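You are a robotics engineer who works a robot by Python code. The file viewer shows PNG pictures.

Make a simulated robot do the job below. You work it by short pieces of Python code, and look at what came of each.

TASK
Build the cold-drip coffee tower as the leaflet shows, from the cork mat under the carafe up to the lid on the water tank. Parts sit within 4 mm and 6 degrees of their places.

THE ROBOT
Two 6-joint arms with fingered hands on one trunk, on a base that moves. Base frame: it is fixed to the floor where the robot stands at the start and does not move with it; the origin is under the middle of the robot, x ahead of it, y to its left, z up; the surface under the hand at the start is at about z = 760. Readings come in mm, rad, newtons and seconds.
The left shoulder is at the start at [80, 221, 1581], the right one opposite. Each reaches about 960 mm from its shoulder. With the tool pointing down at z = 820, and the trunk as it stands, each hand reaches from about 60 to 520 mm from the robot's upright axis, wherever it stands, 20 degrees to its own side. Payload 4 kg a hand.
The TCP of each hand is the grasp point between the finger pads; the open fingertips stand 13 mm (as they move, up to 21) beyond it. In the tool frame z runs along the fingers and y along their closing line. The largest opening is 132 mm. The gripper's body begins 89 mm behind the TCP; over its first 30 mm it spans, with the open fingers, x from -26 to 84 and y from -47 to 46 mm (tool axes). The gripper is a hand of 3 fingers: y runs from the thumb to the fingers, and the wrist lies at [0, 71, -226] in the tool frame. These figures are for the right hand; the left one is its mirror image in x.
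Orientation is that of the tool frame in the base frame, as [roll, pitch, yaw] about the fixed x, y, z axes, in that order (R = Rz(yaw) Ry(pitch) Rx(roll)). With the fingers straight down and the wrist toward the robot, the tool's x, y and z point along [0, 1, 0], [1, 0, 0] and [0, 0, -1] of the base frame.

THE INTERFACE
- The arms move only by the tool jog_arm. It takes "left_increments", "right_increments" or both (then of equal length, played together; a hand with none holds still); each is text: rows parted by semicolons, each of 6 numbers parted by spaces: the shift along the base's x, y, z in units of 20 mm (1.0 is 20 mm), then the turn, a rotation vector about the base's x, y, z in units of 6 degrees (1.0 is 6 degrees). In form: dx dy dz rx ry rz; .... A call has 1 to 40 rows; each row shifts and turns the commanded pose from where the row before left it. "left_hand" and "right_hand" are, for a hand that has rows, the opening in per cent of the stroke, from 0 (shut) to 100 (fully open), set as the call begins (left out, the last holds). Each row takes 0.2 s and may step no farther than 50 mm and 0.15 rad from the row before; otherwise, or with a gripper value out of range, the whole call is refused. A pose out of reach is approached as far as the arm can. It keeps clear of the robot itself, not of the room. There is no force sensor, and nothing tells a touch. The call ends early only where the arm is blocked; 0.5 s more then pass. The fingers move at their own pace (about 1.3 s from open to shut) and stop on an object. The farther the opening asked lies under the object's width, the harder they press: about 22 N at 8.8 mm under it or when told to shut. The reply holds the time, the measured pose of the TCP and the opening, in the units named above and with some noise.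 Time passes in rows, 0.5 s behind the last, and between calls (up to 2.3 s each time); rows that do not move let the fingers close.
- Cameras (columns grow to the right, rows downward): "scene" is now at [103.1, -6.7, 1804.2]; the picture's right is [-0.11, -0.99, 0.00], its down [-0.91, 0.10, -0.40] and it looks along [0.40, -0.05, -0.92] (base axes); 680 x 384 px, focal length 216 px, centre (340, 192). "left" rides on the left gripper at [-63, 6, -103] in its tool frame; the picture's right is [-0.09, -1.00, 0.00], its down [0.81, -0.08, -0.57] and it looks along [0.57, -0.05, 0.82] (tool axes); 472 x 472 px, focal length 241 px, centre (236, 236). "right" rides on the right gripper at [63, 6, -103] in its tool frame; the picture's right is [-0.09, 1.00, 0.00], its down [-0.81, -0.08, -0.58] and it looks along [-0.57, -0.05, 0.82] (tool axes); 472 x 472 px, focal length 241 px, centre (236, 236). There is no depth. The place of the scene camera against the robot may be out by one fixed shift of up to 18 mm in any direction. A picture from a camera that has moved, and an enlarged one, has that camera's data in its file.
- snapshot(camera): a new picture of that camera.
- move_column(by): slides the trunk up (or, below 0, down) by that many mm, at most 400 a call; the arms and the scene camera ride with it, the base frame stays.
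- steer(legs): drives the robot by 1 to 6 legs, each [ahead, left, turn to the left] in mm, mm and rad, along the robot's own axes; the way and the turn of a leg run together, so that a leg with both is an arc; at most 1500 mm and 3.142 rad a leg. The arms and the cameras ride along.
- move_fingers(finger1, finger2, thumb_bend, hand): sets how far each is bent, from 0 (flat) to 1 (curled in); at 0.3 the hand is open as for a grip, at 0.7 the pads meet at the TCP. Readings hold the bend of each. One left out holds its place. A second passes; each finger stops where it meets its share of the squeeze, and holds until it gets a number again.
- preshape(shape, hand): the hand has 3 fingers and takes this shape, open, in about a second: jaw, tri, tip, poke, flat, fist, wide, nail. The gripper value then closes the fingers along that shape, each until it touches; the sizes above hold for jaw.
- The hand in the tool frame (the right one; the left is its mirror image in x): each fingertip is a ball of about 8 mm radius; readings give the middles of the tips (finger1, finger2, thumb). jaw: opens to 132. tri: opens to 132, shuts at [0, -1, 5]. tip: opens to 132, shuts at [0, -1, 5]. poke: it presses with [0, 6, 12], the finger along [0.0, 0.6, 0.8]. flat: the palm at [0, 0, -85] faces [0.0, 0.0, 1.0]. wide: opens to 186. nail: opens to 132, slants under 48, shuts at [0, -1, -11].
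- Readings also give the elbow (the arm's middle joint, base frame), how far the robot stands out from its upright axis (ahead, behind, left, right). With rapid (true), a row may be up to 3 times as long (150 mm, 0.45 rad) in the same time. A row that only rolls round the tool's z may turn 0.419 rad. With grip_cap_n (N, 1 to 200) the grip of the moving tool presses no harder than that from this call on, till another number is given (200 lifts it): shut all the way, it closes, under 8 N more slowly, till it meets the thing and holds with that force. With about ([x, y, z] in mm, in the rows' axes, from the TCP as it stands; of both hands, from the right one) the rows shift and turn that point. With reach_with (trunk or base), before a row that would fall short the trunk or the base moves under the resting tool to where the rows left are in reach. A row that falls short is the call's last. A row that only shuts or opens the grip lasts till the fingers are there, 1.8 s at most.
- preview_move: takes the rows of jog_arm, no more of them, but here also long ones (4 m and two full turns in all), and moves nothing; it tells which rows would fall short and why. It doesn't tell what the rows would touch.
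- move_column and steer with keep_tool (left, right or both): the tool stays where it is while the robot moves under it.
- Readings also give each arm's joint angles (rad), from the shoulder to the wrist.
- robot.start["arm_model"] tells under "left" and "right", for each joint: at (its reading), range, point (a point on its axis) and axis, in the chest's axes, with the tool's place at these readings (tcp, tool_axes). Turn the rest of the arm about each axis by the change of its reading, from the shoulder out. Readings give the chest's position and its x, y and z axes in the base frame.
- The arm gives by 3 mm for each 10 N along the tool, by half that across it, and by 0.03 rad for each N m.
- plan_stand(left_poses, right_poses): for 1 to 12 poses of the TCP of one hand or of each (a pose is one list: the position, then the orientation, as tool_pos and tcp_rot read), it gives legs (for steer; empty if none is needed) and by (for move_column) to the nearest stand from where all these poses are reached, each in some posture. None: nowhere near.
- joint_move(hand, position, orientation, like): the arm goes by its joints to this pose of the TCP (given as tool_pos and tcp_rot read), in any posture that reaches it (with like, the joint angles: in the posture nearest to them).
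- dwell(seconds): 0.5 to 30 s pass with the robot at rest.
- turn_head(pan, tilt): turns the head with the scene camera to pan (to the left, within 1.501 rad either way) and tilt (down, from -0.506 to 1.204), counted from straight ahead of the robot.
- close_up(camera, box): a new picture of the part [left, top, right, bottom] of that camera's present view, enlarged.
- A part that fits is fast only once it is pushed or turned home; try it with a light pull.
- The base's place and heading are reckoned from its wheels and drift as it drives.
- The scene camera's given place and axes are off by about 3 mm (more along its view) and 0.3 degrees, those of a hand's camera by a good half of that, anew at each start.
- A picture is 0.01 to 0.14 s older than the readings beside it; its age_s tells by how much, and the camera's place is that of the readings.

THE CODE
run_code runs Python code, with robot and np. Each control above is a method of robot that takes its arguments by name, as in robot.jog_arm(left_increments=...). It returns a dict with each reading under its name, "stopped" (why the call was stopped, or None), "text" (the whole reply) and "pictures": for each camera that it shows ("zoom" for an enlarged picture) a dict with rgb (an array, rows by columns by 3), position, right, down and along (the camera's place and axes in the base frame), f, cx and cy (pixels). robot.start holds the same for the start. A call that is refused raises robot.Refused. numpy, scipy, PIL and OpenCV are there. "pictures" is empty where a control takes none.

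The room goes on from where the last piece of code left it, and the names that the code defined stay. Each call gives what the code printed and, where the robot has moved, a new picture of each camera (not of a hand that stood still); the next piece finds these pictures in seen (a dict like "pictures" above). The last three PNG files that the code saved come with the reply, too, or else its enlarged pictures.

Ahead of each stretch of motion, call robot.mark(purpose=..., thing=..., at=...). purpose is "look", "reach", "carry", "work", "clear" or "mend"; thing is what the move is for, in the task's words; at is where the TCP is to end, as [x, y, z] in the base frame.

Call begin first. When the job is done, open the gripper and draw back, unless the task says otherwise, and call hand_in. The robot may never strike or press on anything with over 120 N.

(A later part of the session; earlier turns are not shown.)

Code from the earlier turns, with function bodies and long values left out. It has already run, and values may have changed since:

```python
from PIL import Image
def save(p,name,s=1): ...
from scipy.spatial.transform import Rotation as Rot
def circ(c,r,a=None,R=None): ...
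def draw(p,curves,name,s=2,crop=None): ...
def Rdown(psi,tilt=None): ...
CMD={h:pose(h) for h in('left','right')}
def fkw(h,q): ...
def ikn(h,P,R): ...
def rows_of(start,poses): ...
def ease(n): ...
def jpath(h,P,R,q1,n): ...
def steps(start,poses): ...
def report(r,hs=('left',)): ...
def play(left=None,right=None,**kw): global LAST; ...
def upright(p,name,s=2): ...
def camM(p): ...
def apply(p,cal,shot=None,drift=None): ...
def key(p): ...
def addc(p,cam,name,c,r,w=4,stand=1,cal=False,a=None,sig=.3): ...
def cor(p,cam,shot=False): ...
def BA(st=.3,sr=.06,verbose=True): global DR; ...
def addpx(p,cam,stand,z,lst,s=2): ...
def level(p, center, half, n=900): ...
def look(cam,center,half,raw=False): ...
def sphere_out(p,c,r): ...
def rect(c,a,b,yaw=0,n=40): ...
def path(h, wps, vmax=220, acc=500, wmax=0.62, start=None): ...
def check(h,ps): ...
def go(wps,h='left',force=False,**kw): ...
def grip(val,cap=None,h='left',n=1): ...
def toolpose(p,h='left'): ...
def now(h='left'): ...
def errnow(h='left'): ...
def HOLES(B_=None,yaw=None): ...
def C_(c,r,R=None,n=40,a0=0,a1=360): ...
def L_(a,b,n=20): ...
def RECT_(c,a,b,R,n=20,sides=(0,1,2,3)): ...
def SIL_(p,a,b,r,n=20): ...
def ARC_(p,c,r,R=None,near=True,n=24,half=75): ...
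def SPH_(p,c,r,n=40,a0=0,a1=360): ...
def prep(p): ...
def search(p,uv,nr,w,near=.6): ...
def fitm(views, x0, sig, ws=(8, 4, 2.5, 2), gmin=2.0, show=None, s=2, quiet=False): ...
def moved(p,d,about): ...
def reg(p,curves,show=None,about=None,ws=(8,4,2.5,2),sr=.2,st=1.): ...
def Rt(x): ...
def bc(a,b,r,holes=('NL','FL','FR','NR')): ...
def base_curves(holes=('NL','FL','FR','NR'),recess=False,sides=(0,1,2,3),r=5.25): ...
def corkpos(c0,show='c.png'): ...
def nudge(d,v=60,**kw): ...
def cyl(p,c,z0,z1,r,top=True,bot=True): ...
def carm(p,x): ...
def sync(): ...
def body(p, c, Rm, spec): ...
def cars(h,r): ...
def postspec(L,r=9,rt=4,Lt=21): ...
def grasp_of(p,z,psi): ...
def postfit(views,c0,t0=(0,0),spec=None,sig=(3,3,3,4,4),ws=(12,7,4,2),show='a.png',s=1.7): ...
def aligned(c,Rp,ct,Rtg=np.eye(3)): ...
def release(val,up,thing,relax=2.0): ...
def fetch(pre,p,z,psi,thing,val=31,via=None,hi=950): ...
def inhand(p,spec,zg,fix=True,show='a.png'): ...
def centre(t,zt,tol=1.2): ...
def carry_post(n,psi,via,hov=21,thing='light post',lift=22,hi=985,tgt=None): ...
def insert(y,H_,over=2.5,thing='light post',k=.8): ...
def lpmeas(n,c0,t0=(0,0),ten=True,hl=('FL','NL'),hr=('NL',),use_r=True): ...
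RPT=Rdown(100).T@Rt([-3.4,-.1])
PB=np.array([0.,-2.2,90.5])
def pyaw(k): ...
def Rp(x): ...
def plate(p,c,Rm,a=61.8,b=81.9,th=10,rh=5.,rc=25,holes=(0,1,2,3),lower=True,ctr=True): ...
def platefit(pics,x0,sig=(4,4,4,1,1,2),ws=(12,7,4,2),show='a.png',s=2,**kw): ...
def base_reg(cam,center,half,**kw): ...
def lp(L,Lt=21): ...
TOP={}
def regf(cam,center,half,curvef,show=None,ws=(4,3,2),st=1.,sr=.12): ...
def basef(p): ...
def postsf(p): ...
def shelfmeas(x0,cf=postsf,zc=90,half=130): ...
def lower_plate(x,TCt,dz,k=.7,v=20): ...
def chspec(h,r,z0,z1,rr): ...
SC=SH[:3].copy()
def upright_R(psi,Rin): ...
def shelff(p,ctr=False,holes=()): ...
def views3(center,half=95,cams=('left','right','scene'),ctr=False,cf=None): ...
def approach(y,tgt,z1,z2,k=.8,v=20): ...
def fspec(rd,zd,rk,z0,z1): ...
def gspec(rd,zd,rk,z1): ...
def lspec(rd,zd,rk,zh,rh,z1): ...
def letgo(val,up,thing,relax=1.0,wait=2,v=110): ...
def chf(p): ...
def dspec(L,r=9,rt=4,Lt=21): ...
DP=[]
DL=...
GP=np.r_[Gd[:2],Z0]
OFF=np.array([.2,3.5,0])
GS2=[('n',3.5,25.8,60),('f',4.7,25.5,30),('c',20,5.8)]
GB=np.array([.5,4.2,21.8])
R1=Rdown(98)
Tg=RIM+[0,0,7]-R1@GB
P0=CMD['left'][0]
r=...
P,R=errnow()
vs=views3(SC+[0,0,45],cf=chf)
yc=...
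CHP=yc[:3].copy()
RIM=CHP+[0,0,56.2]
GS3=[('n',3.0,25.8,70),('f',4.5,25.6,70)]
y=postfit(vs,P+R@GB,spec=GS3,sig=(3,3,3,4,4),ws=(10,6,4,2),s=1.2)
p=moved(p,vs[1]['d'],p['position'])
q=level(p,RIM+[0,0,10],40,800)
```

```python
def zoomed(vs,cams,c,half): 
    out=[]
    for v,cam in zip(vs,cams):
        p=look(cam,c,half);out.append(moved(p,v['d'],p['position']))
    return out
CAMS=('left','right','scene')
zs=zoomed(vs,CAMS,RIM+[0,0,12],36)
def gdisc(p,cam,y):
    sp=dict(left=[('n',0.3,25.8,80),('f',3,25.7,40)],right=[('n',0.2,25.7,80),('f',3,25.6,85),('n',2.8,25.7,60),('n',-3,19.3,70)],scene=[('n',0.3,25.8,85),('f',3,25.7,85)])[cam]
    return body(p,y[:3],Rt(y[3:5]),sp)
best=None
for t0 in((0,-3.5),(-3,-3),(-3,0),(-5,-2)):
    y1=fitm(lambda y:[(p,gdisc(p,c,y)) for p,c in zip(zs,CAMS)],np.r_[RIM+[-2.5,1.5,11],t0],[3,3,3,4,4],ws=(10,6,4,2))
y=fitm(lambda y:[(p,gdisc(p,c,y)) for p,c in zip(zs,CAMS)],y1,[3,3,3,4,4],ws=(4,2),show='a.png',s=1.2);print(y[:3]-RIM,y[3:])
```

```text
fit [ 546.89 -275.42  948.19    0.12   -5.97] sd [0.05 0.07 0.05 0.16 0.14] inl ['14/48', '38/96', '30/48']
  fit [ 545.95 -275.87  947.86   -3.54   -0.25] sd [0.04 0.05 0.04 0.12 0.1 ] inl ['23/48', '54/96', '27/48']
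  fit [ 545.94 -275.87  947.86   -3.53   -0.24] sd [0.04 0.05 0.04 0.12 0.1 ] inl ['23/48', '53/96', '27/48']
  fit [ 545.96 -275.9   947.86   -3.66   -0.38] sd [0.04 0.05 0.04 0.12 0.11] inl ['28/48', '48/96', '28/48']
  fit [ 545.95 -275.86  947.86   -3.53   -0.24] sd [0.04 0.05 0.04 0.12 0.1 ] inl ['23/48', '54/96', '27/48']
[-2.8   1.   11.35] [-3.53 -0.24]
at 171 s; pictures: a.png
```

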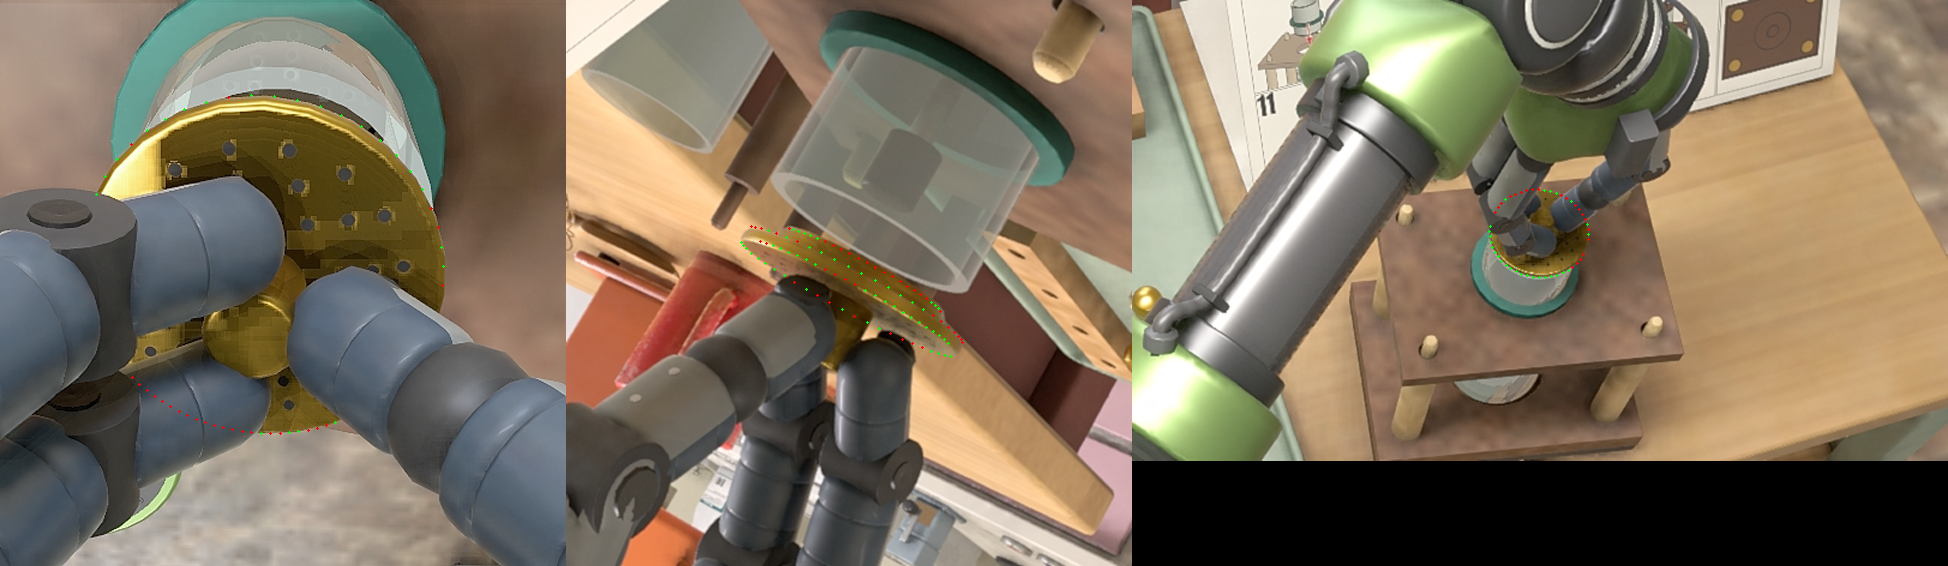

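```python
y[3:5]=[-3.6,-.9]
P,R=approach(y,RIM,5,5,k=.85)
vs=views3(SC+[0,0,45],cf=chf);zs=zoomed(vs,CAMS,RIM+[0,0,8],36)
y=fitm(lambda y:[(p,gdisc(p,c,y)) for p,c in zip(zs,CAMS)],np.r_[RIM+[0,0,5],0,0],[3,3,3,4,4],ws=(10,6,4,2),show='a.png',s=1.2);print(y[:3]-RIM,y[3:])
q=level(zs[1],RIM+[0,0,5],36,800);draw(q,[circ(RIM,23.8),circ(y[:3]+[0,0,3],25.8,R=Rt(y[3:5]))],'b.png',1)
```

```text
rows 6 margin 0.53 at 5 reach 617 step [1.27 0.01]
left t 173.0 pos [ 551.  -283.1  960.6] err [ 0.77 -0.5   1.97] rot err deg [ 0.1  0.2 -0.3] w 0.5 chest z 1451.0 stopped None
now [ 551.65 -283.22  959.69] err [ 1.42 -0.61  1.06] rot [ 0.13  0.13 -0.26]
  fit [-2.56  0.6   0.37  0.04  0.1   0.13] sd [0.34 0.39 0.2  0.11 0.12 0.07] inl ['131/168']
   left shift at target [-2.77  0.54  0.49]
  fit [-2.22 -1.27  0.67 -0.16  0.02  0.02] sd [0.38 0.37 0.41 0.04 0.05 0.06] inl ['201/228']
   right shift at target [-2.34 -1.4  -0.25]
  fit [-1.42  0.74  1.44 -0.05  0.03  0.03] sd [0.82 0.84 0.73 0.06 0.06 0.06] inl ['191/228']
   scene shift at target [-1.69  0.32  1.42]
  fit [ 548.08 -277.21  941.82    0.37    0.92] sd [0.04 0.05 0.04 0.12 0.1 ] inl ['25/48', '58/96', '25/48']
[-0.67 -0.35  5.31] [0.37 0.92]
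at 173 s; pictures: scene, left, a.png, b.png
```

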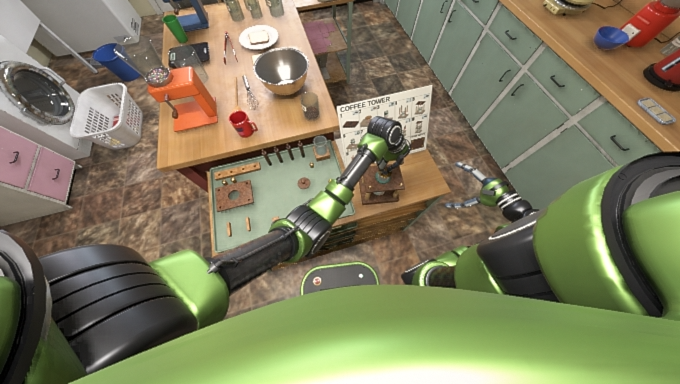

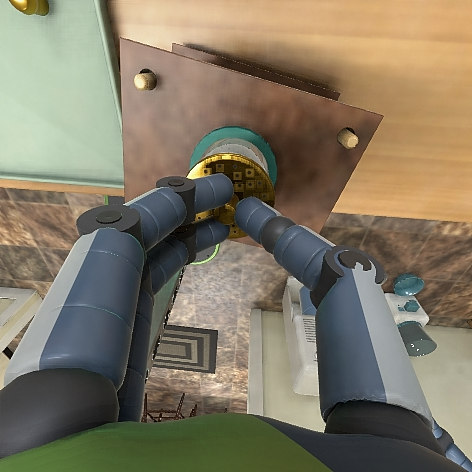

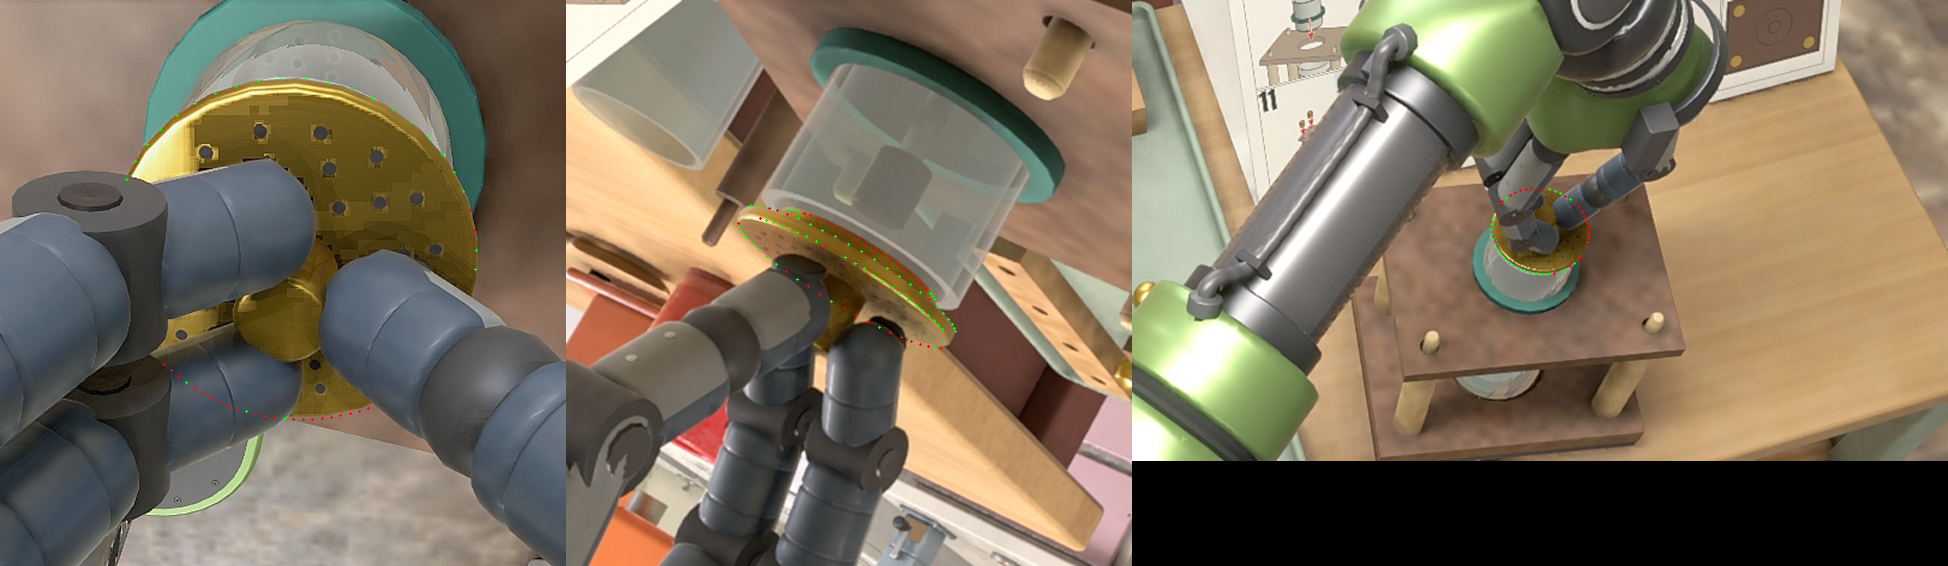

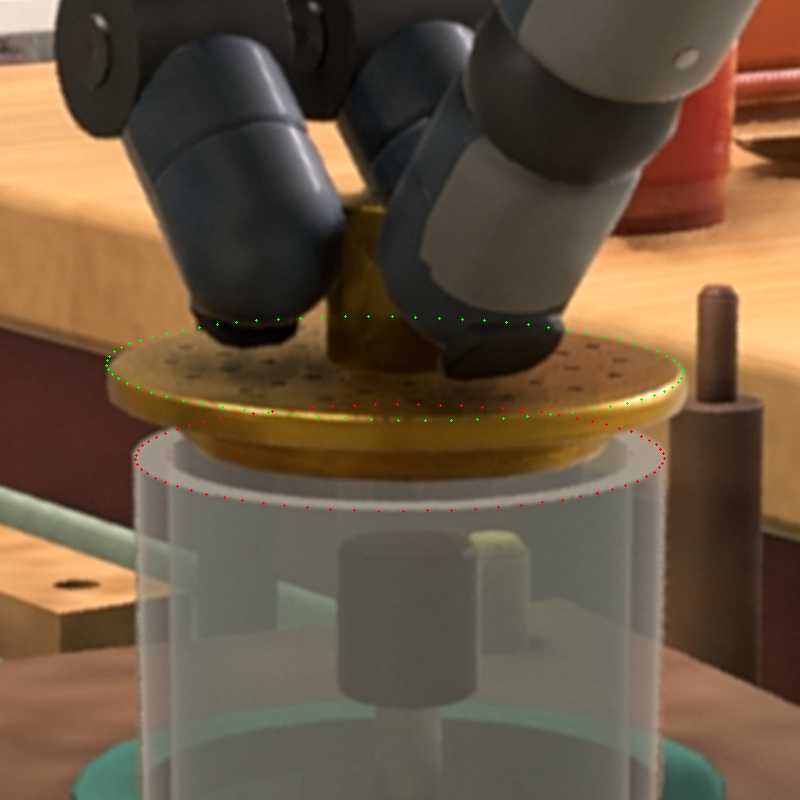

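```python
import inspect
print(now(), CMD['left'])
```

```text
(array([ 551.65, -283.22,  959.69]), array([[-0.99, -0.13, -0.02],
       [-0.13,  0.99,  0.07],
       [ 0.01,  0.07, -1.  ]])) (array([ 550.23, -282.6 ,  958.63]), array([[-0.99, -0.14, -0.02],
       [-0.14,  0.99,  0.06],
       [ 0.01,  0.06, -1.  ]]))
at 173 s; pictures: none, as the robot has not moved
```

```python
robot.mark(purpose='carry',thing='brass disc',at=(CMD['left'][0]+[0.4,0.25,-5.8]).tolist())
r=nudge([0.4,0.25,-5.8],20);print(errnow()[0])
a=look('right',RIM,45);b=look('left',RIM,45);c=look('scene',RIM,45)
save(a['rgb'],'a.png') if False else None
```

```text
rows 2 margin 0.53 at 0 reach 619 step [2.91 0.  ]
left t 173.7 pos [ 549.8 -281.9  955.3] err [-0.83  0.45  2.47] rot err deg [ 0.1   0.2  -0.19] w 0.5 chest z 1451.0 stopped None
now [ 551.25 -283.1   954.12] err [ 0.61 -0.75  1.28] rot [ 0.17  0.25 -0.22]
[ 551.25 -283.1   954.12]
at 174 s; pictures: scene, left, 612_zoom.png, 614_zoom.png, 616_zoom.png
```

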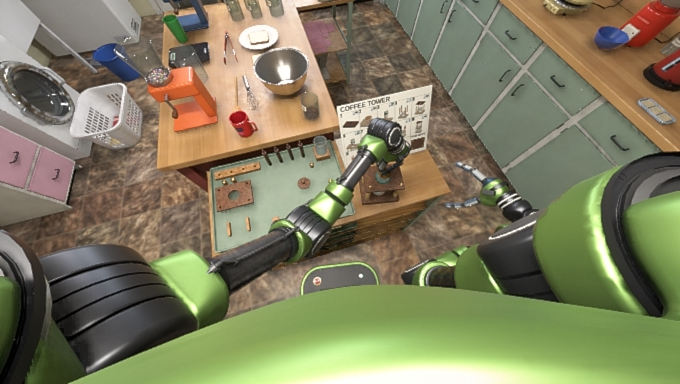

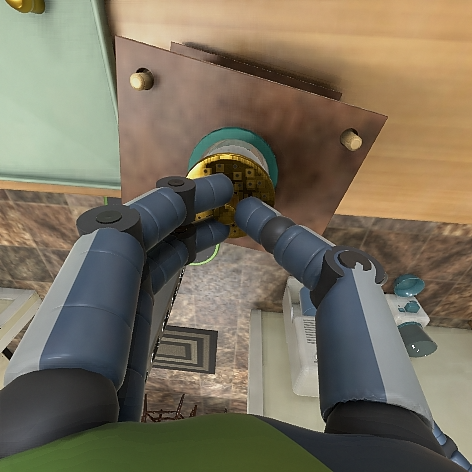

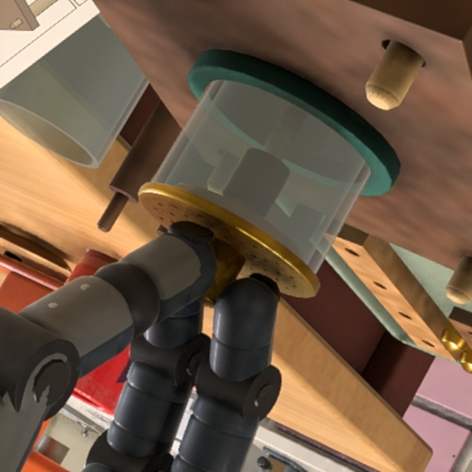

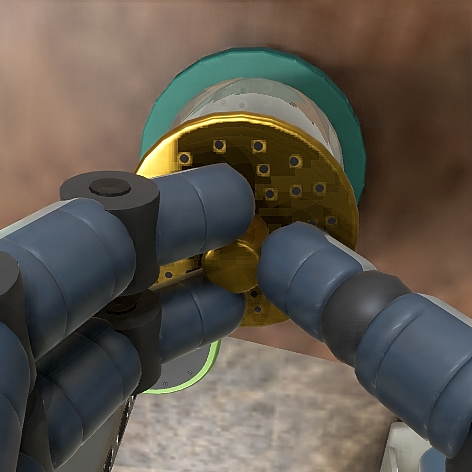

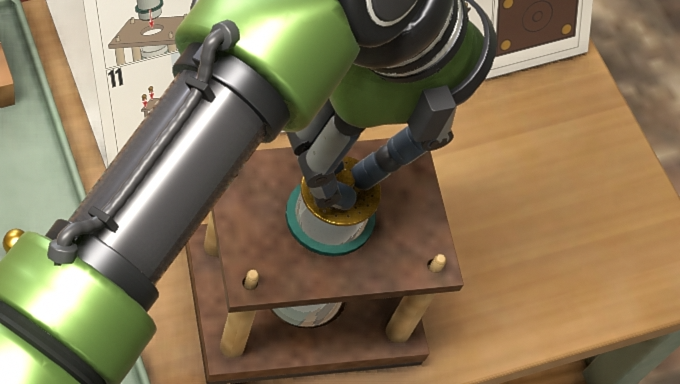

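```python
CAMS=('left','right','scene')
vs=views3(RIM-[0,0,25],95,CAMS,cf=chf);zs=zoomed(vs,CAMS,RIM,40)
y=fitm(lambda y:[(p,gdisc(p,c,y)) for p,c in zip(zs,CAMS)],np.r_[RIM,0,0],(2,2,2,2,2),ws=(8,5,3,2),show='a.png',s=1.2);print(y[:3]-RIM)
save(level(zs[1],RIM,40),'b.png')
```

```text
fit [-2.59  0.52  0.78  0.03  0.06  0.13] sd [0.32 0.37 0.19 0.11 0.12 0.07] inl ['132/168']
   left shift at target [-2.74  0.44  0.85]
  fit [-2.18 -1.26  0.76 -0.15  0.03  0.02] sd [0.38 0.36 0.38 0.04 0.05 0.06] inl ['210/228']
   right shift at target [-2.35 -1.46 -0.18]
  fit [-1.45  0.61  1.39 -0.05  0.02  0.05] sd [0.82 0.84 0.73 0.06 0.06 0.06] inl ['187/228']
   scene shift at target [-1.57  0.28  1.43]
  fit [ 547.94 -277.23  936.76   -0.46   -0.13] sd [0.04 0.05 0.04 0.11 0.13] inl ['21/48', '52/96', '27/48']
[-0.8  -0.37  0.26]
at 174 s; pictures: a.png, b.png
```

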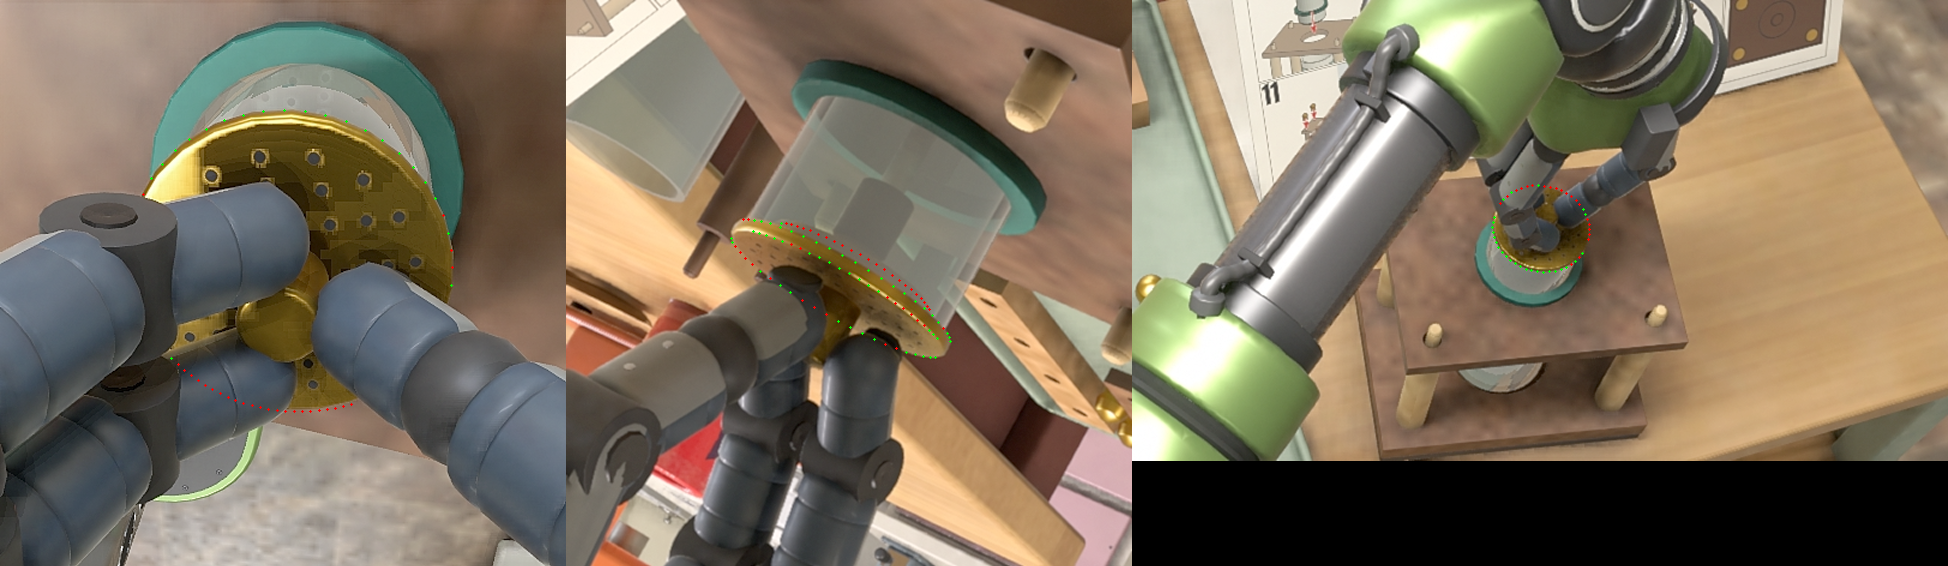

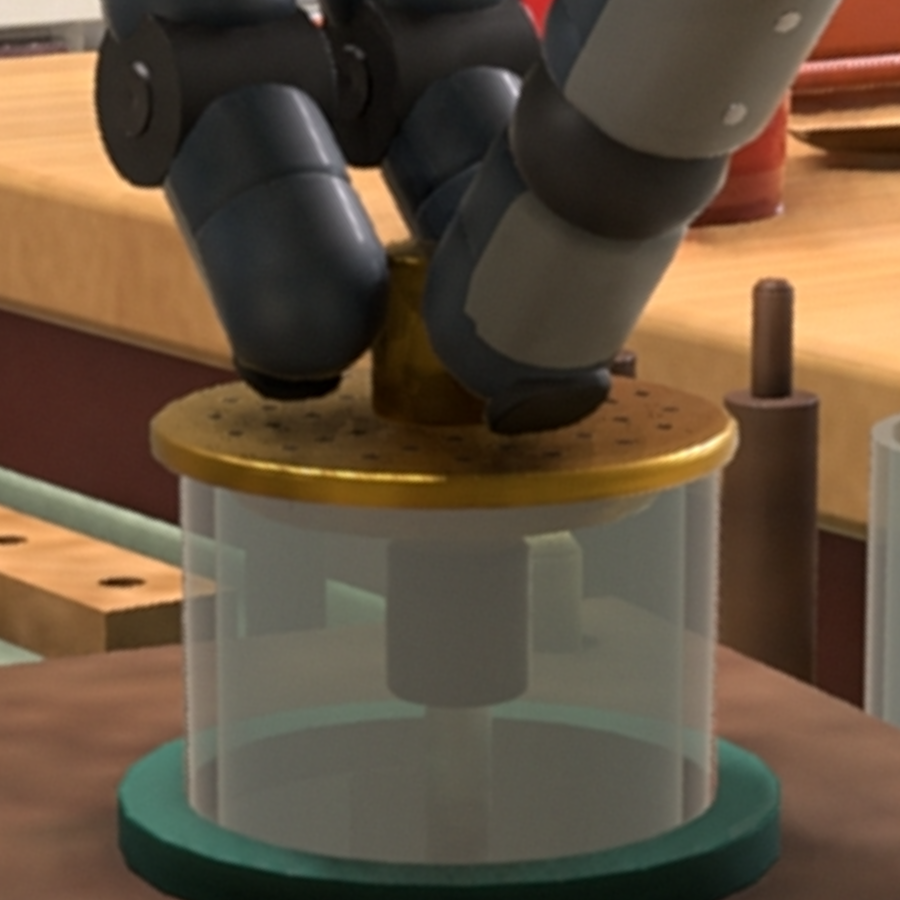

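```python
r=letgo(26,34,'brass disc',relax=1.5,wait=3)
vs=views3(RIM-[0,0,25],95,CAMS,cf=chf);zs=zoomed(vs,CAMS,RIM,40)
y=fitm(lambda y:[(p,gdisc(p,c,y)) for p,c in zip(zs,CAMS)],np.r_[RIM,0,0],(2,2,2,2,2),ws=(8,5,3,2),show='a.png',s=1.2);print(y[:3]-RIM)
save(level(zs[1],RIM,40),'b.png')
```

```text
rows 6 margin 0.5 at 5 reach 619 step [17.04  0.  ]
left t 175.3 pos [ 549.2 -279.7  989.1] err [-1.43  2.65  2.27] rot err deg [ 0.11  0.08 -0.3 ] w 34.4 chest z 1451.0 stopped None
  fit [-1.08  0.14  0.91  0.01  0.04  0.18] sd [0.37 0.43 0.19 0.11 0.11 0.07] inl ['129/168']
   left shift at target [-1.2  -0.01  0.95]
  fit [-2.2  -1.25  0.73 -0.16  0.01  0.04] sd [0.38 0.36 0.39 0.04 0.05 0.06] inl ['209/228']
   right shift at target [-2.42 -1.43 -0.18]
  fit [-1.54  0.63  1.46 -0.05  0.03  0.05] sd [0.81 0.83 0.71 0.06 0.06 0.06] inl ['202/228']
   scene shift at target [-1.72  0.29  1.47]
  fit [ 548.3  -276.99  936.47    0.16    0.08] sd [0.04 0.06 0.03 0.1  0.11] inl ['27/48', '50/96', '41/48']
[-0.45 -0.13 -0.04]
at 175 s; pictures: scene, left, a.png, b.png
```

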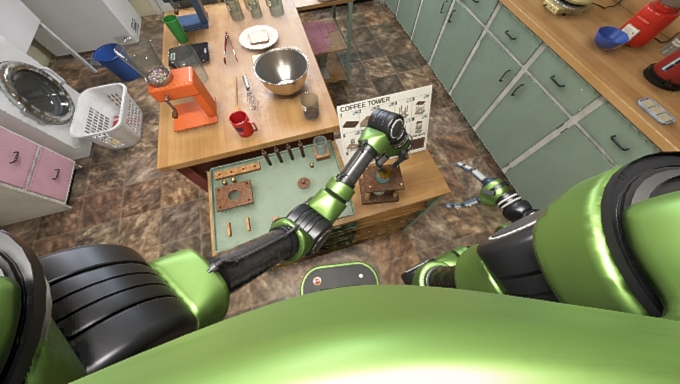

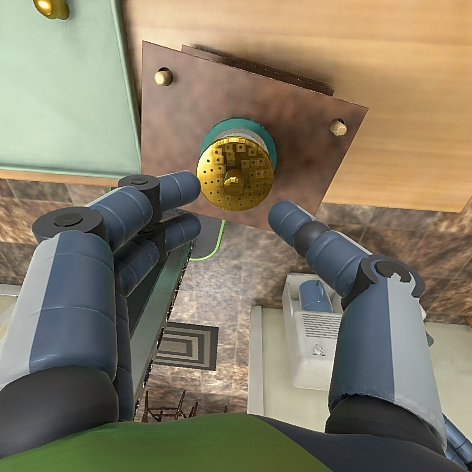

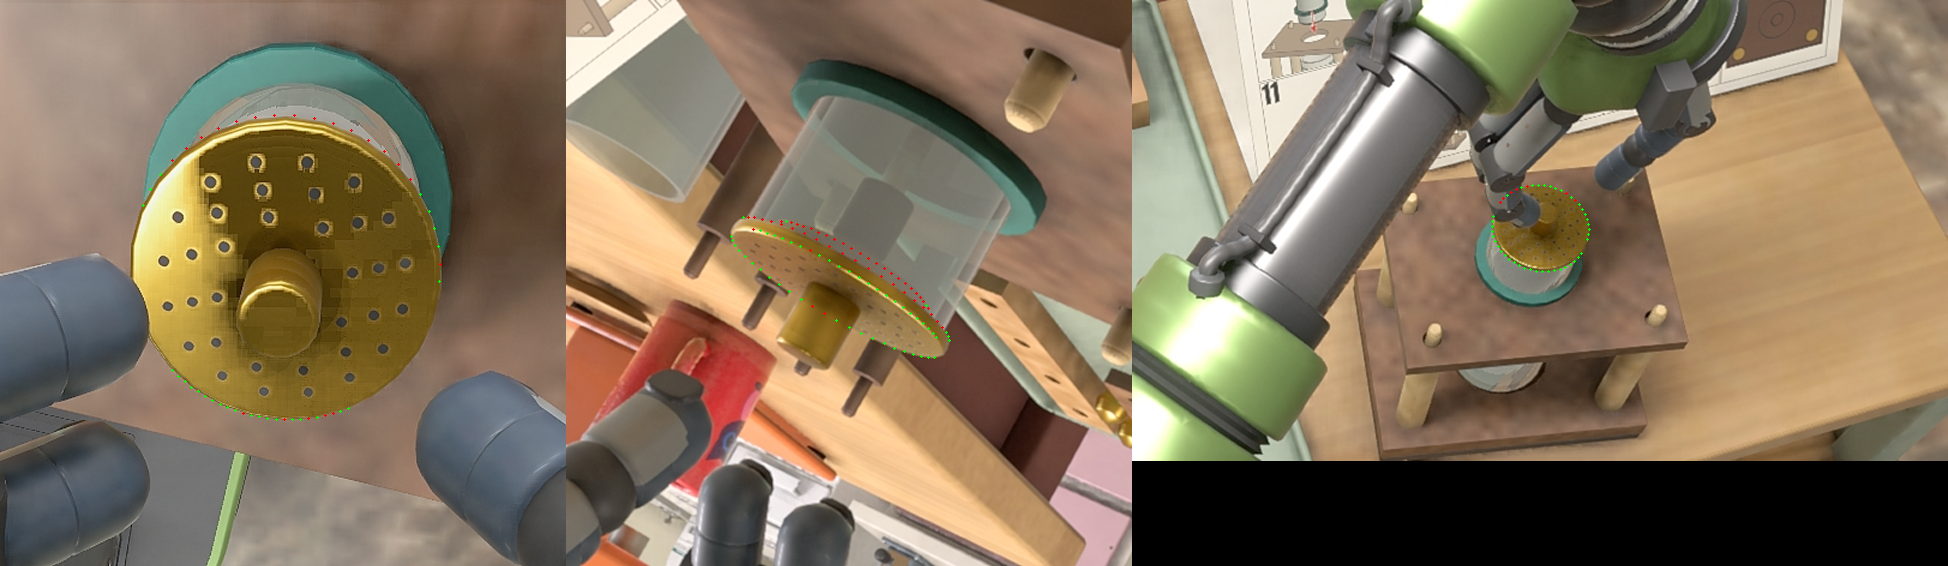

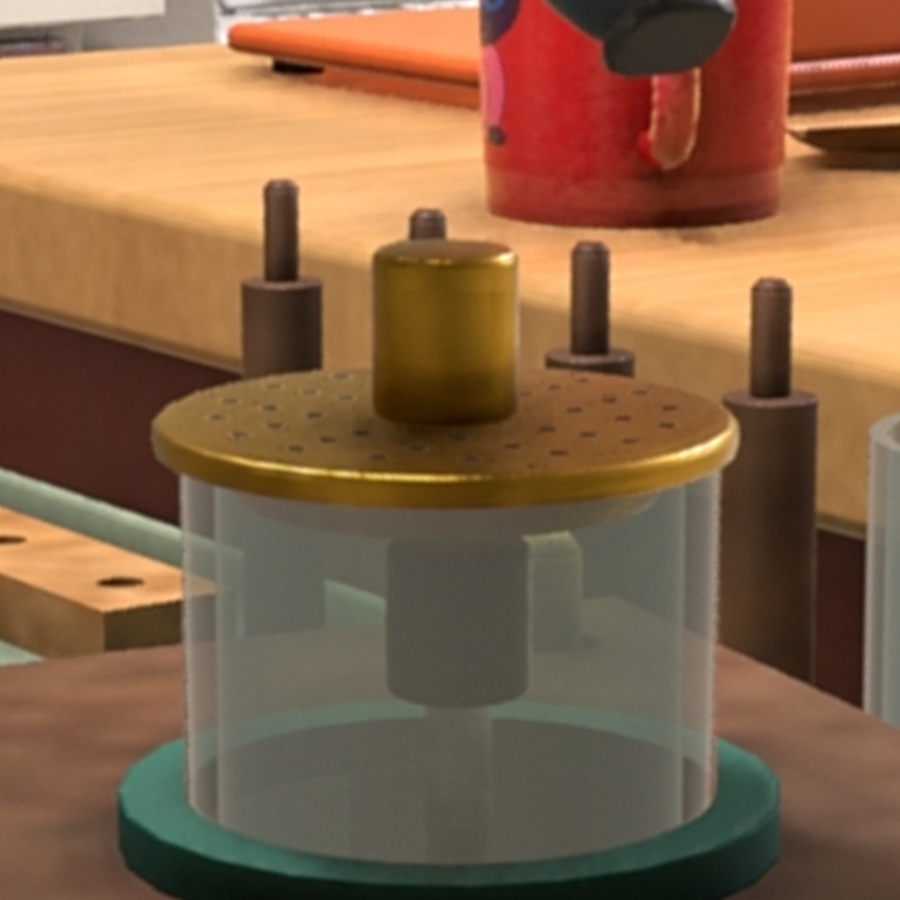

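```python
print(TOP, OFF, PB, np.degrees(Rot.from_matrix(RPT).as_rotvec()))
PIN={}
vsS=views3(SC,100,CAMS,cf=chf)
for n in TOP:
    c=np.r_[TOP[n][:2],SC[2]]
    cams=['right','scene']+(['left'] if n[0]=='F' else [])
    v_=[vsS[CAMS.index(k)] for k in cams]
    zs=zoomed(v_,cams,c+[0,0,6],22)
    y=fitm(lambda y:[(p,body(p,y[:3],np.eye(3),[('s',1,4,9.5),('c',11.6,2.5)])) for p in zs],c,(1.5,1.5,1),ws=(10,6,4,2.5),show=f'pin{n}.png',s=1)
    PIN[n]=y;print(n,y-c)
ims=[np.array(Image.open(f'pin{n}.png')) for n in TOP];w=max(i.shape[1] for i in ims)
Image.fromarray(np.concatenate([np.pad(i,((0,0),(0,w-i.shape[1]),(0,0))) for i in ims],0)).save('a.png')
```

```text
{'NL': array([ 507.16, -215.56,  889.63]), 'FL': array([ 590.44, -216.57,  889.92]), 'FR': array([ 589.06, -340.91,  889.85]), 'NR': array([ 504.75, -339.27,  889.84])} [0.2 3.5 0. ] [ 0.  -2.2 90.5] [  15.66 -179.04   -5.33]
  fit [-1.11  0.06  0.91  0.05  0.04  0.22] sd [0.37 0.43 0.2  0.11 0.11 0.07] inl ['137/168']
   left shift at target [-1.22 -0.02  0.95]
  fit [-2.28 -1.24  0.74 -0.15  0.01  0.02] sd [0.4  0.39 0.41 0.04 0.05 0.06] inl ['208/228']
   right shift at target [-2.42 -1.47 -0.15]
  fit [-1.68  0.7   1.54 -0.05  0.02  0.04] sd [0.81 0.83 0.71 0.06 0.06 0.06] inl ['201/228']
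   scene shift at target [-1.79  0.35  1.59]
  fit [ 506.48 -215.89  900.89] sd [0.04 0.09 0.06] inl ['49/80', '51/80']
NL [-0.68 -0.34  0.5 ]
  fit [ 591.12 -216.78  900.66] sd [0.02 0.05 0.07] inl ['36/80', '15/80', '19/80']
FL [ 0.68 -0.21  0.27]
  fit [ 588.88 -340.9   901.06] sd [0.02 0.03 0.04] inl ['28/80', '20/80', '28/80']
FR [-0.18  0.01  0.67]
  fit [ 504.16 -339.76  901.04] sd [0.04 0.08 0.04] inl ['58/80', '65/80']
NR [-0.59 -0.49  0.65]
at 175 s; pictures: pinFR.png, pinNR.png, a.png
```

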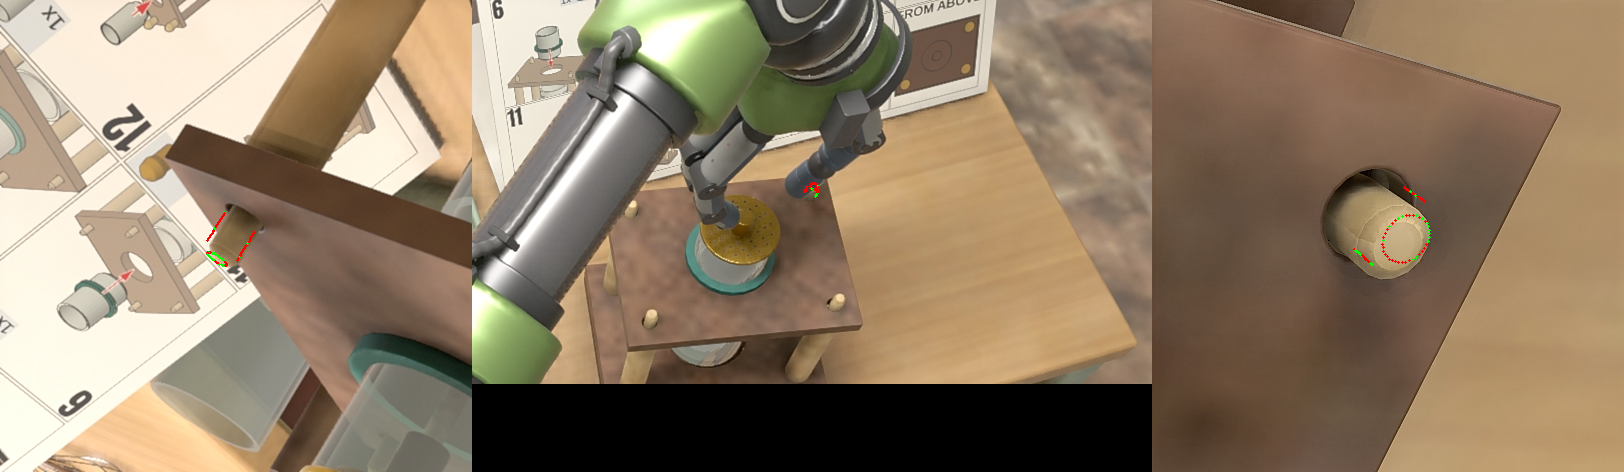

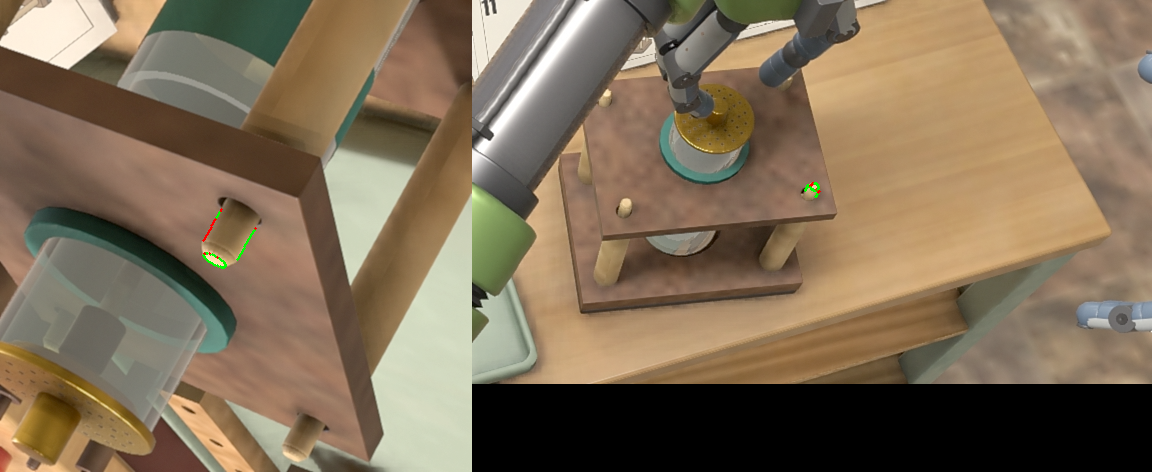

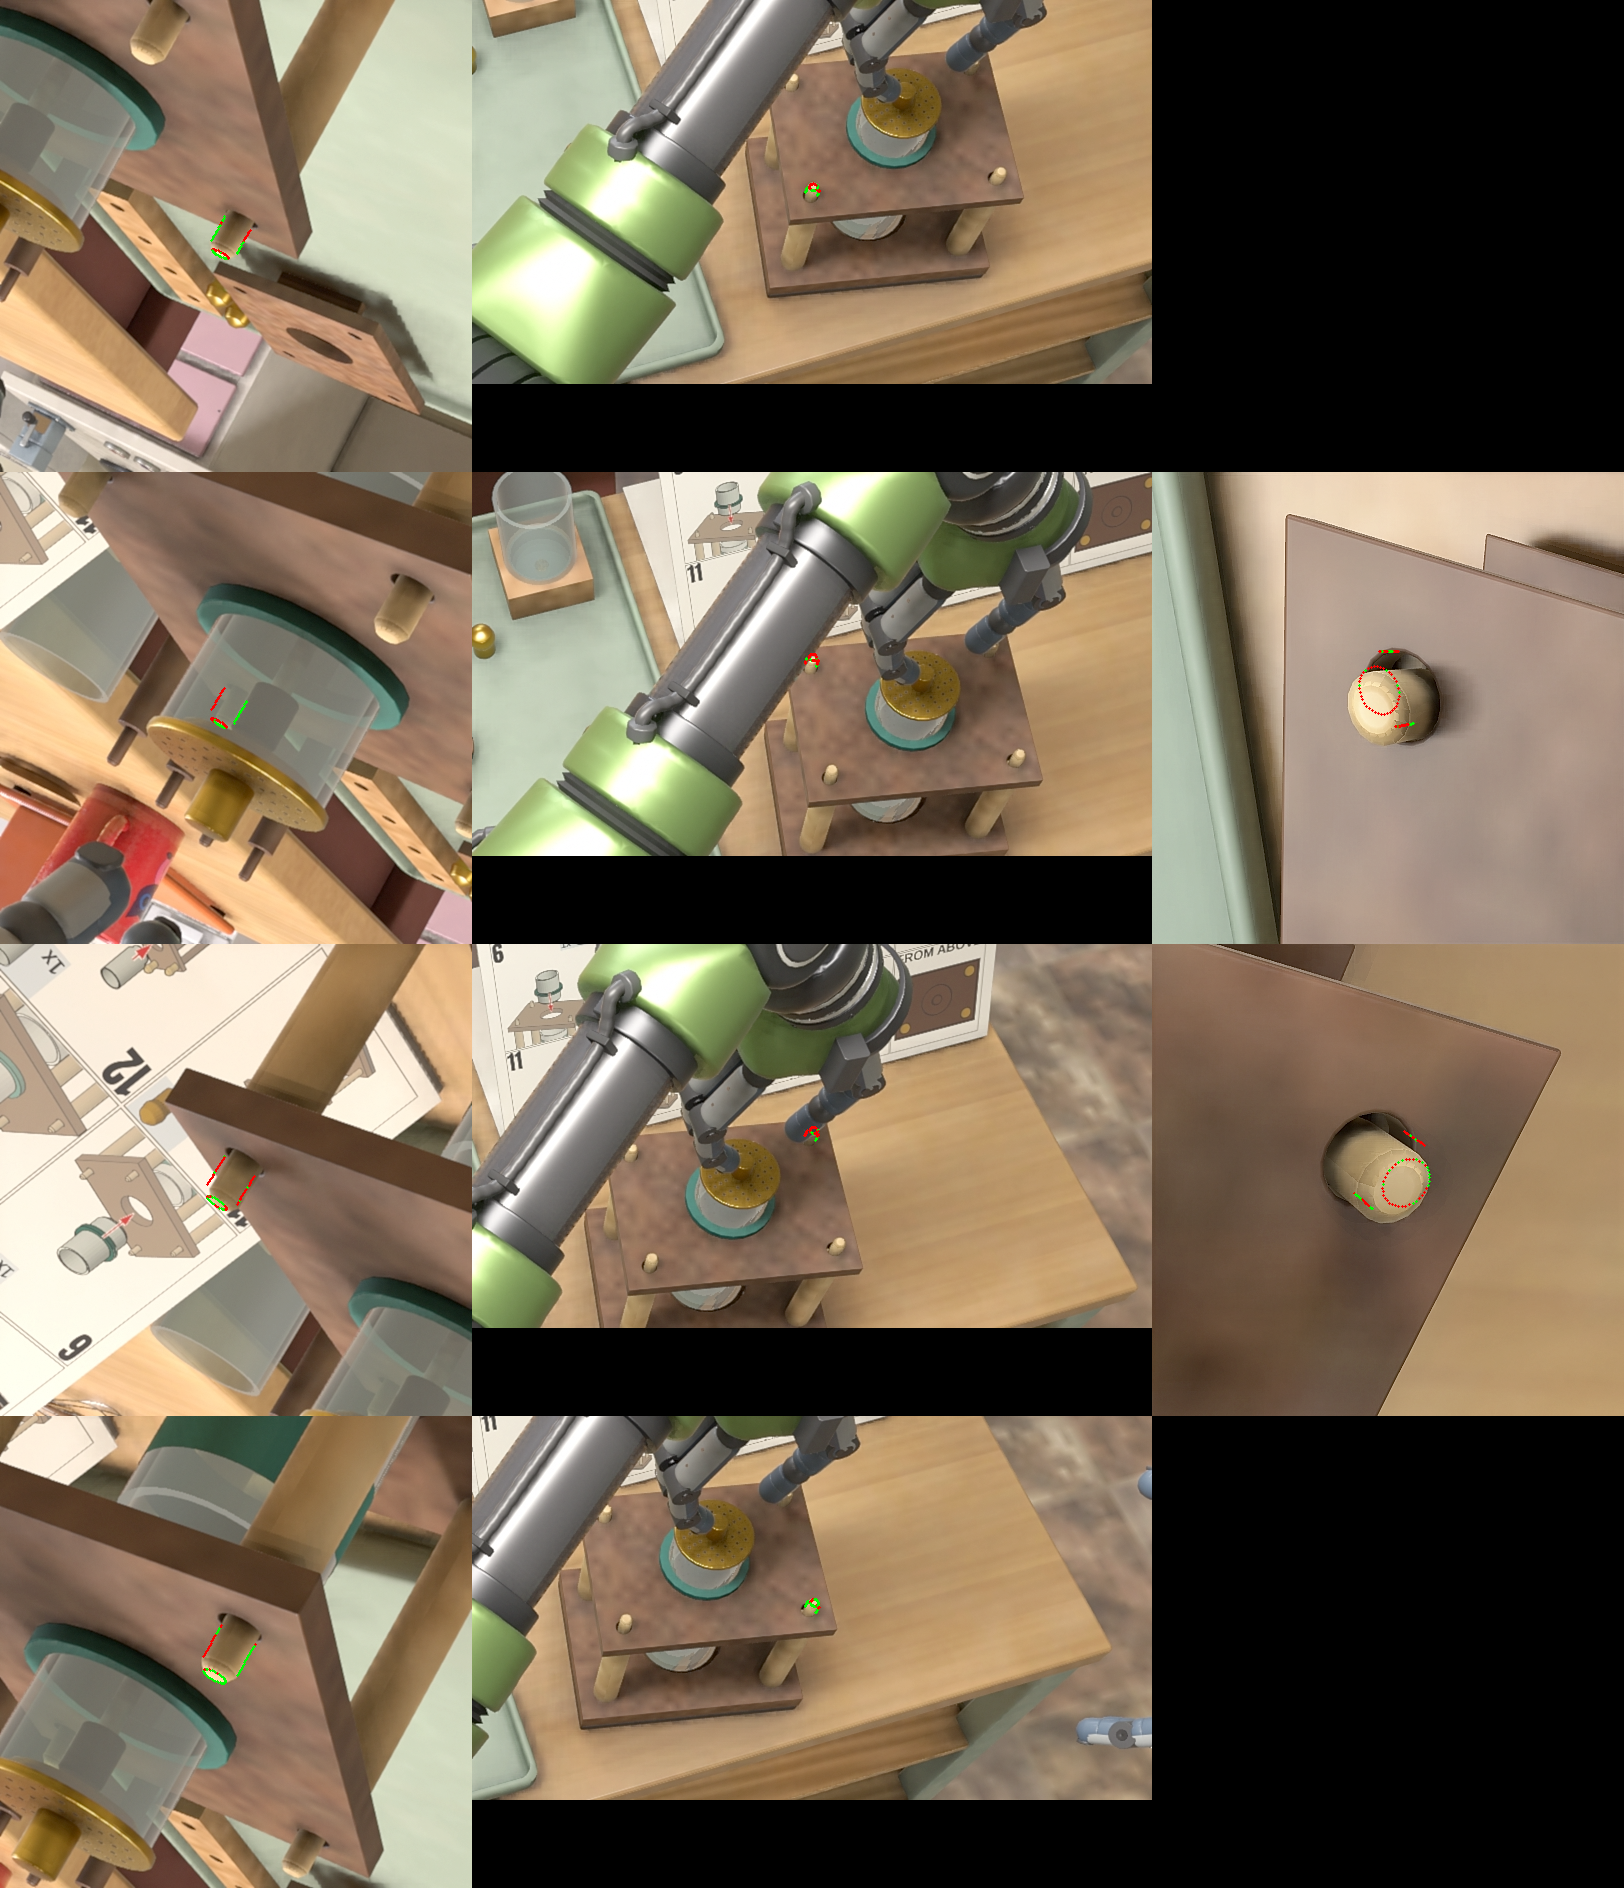

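```python
PIN['FL']=np.array([590.15,-216.7,900.7]);PIN['FR']=np.array([588.65,-340.8,900.7]);PIN['NL'][2]=PIN['NR'][2]=900.7
print(DP,DL)
c=np.mean(DP,0)+[0,0,60]
ps_=look('scene',c,130);pr_=look('right',c,130)
cur=lambda p:[k[:,0] for d in DP for k in body(p,d,np.eye(3),dspec(96.5))]
draw(ps_,cur(ps_),'a.png',2.2);draw(pr_,cur(pr_),'b.png',2.2)
G=grasp_of(DP[0],855,140)
wp=[([560,-240,1005],None,None,30),([640,0,990],Rdown(115),None,80),([G[0]-6,G[1]-6,945],Rdown(140),None,25),([G[0],G[1],915],None,None,10),(G,None,90)]
ps=path('left',wp);print(check('left',ps))
for n in PIN:
    for z in(1010,1070): print(n,z,ikn('left',np.r_[PIN[n][:2],z],Rdown(100)))
```

```text
[array([746.53, 215.55, 768.3 ]), array([755.93, 161.51, 768.3 ]), array([765.46, 107.48, 768.3 ]), array([775.01,  53.47, 768.3 ])] 96.5225391940227
rows 19 margin 0.47 at 6 reach 675 step [41.97  0.08]
True
NL 1010 (array([-0.71,  0.3 ,  0.  ,  1.77,  0.42, -1.5 ,  2.55]), np.float64(0.44861122056691904), np.float64(514.4487488174367))
NL 1070 (array([-0.71,  0.38,  0.  ,  1.85,  0.42, -1.64,  2.62]), np.float64(0.36375607934387055), np.float64(492.26911069353395))
FL 1010 (array([-0.61,  0.47,  0.  ,  1.51,  0.48, -1.46,  2.43]), np.float64(0.551350113979856), np.float64(575.6170070966074))
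FL 1070 (array([-0.61,  0.53,  0.  ,  1.59,  0.47, -1.59,  2.5 ]), np.float64(0.4198855795620129), np.float64(555.8833262692334))
FR 1010 (array([-0.78,  0.7 ,  0.  ,  1.11,  0.41, -1.24,  2.51]), np.float64(0.49476101935211503), np.float64(649.0505154713725))
FR 1070 (array([-0.78,  0.74,  0.  ,  1.22,  0.39, -1.38,  2.57]), np.float64(0.4365296115321957), np.float64(631.6153507371918))
NR 1010 (array([-0.89,  0.53,  0.  ,  1.41,  0.33, -1.32,  2.65]), np.float64(0.3485670774168259), np.float64(594.8611096705591))
NR 1070 (array([-0.89,  0.58,  0.  ,  1.5 ,  0.32, -1.46,  2.7 ]), np.float64(0.30108679569665675), np.float64(575.7874158649172))
at 175 s; pictures: a.png, b.png
```

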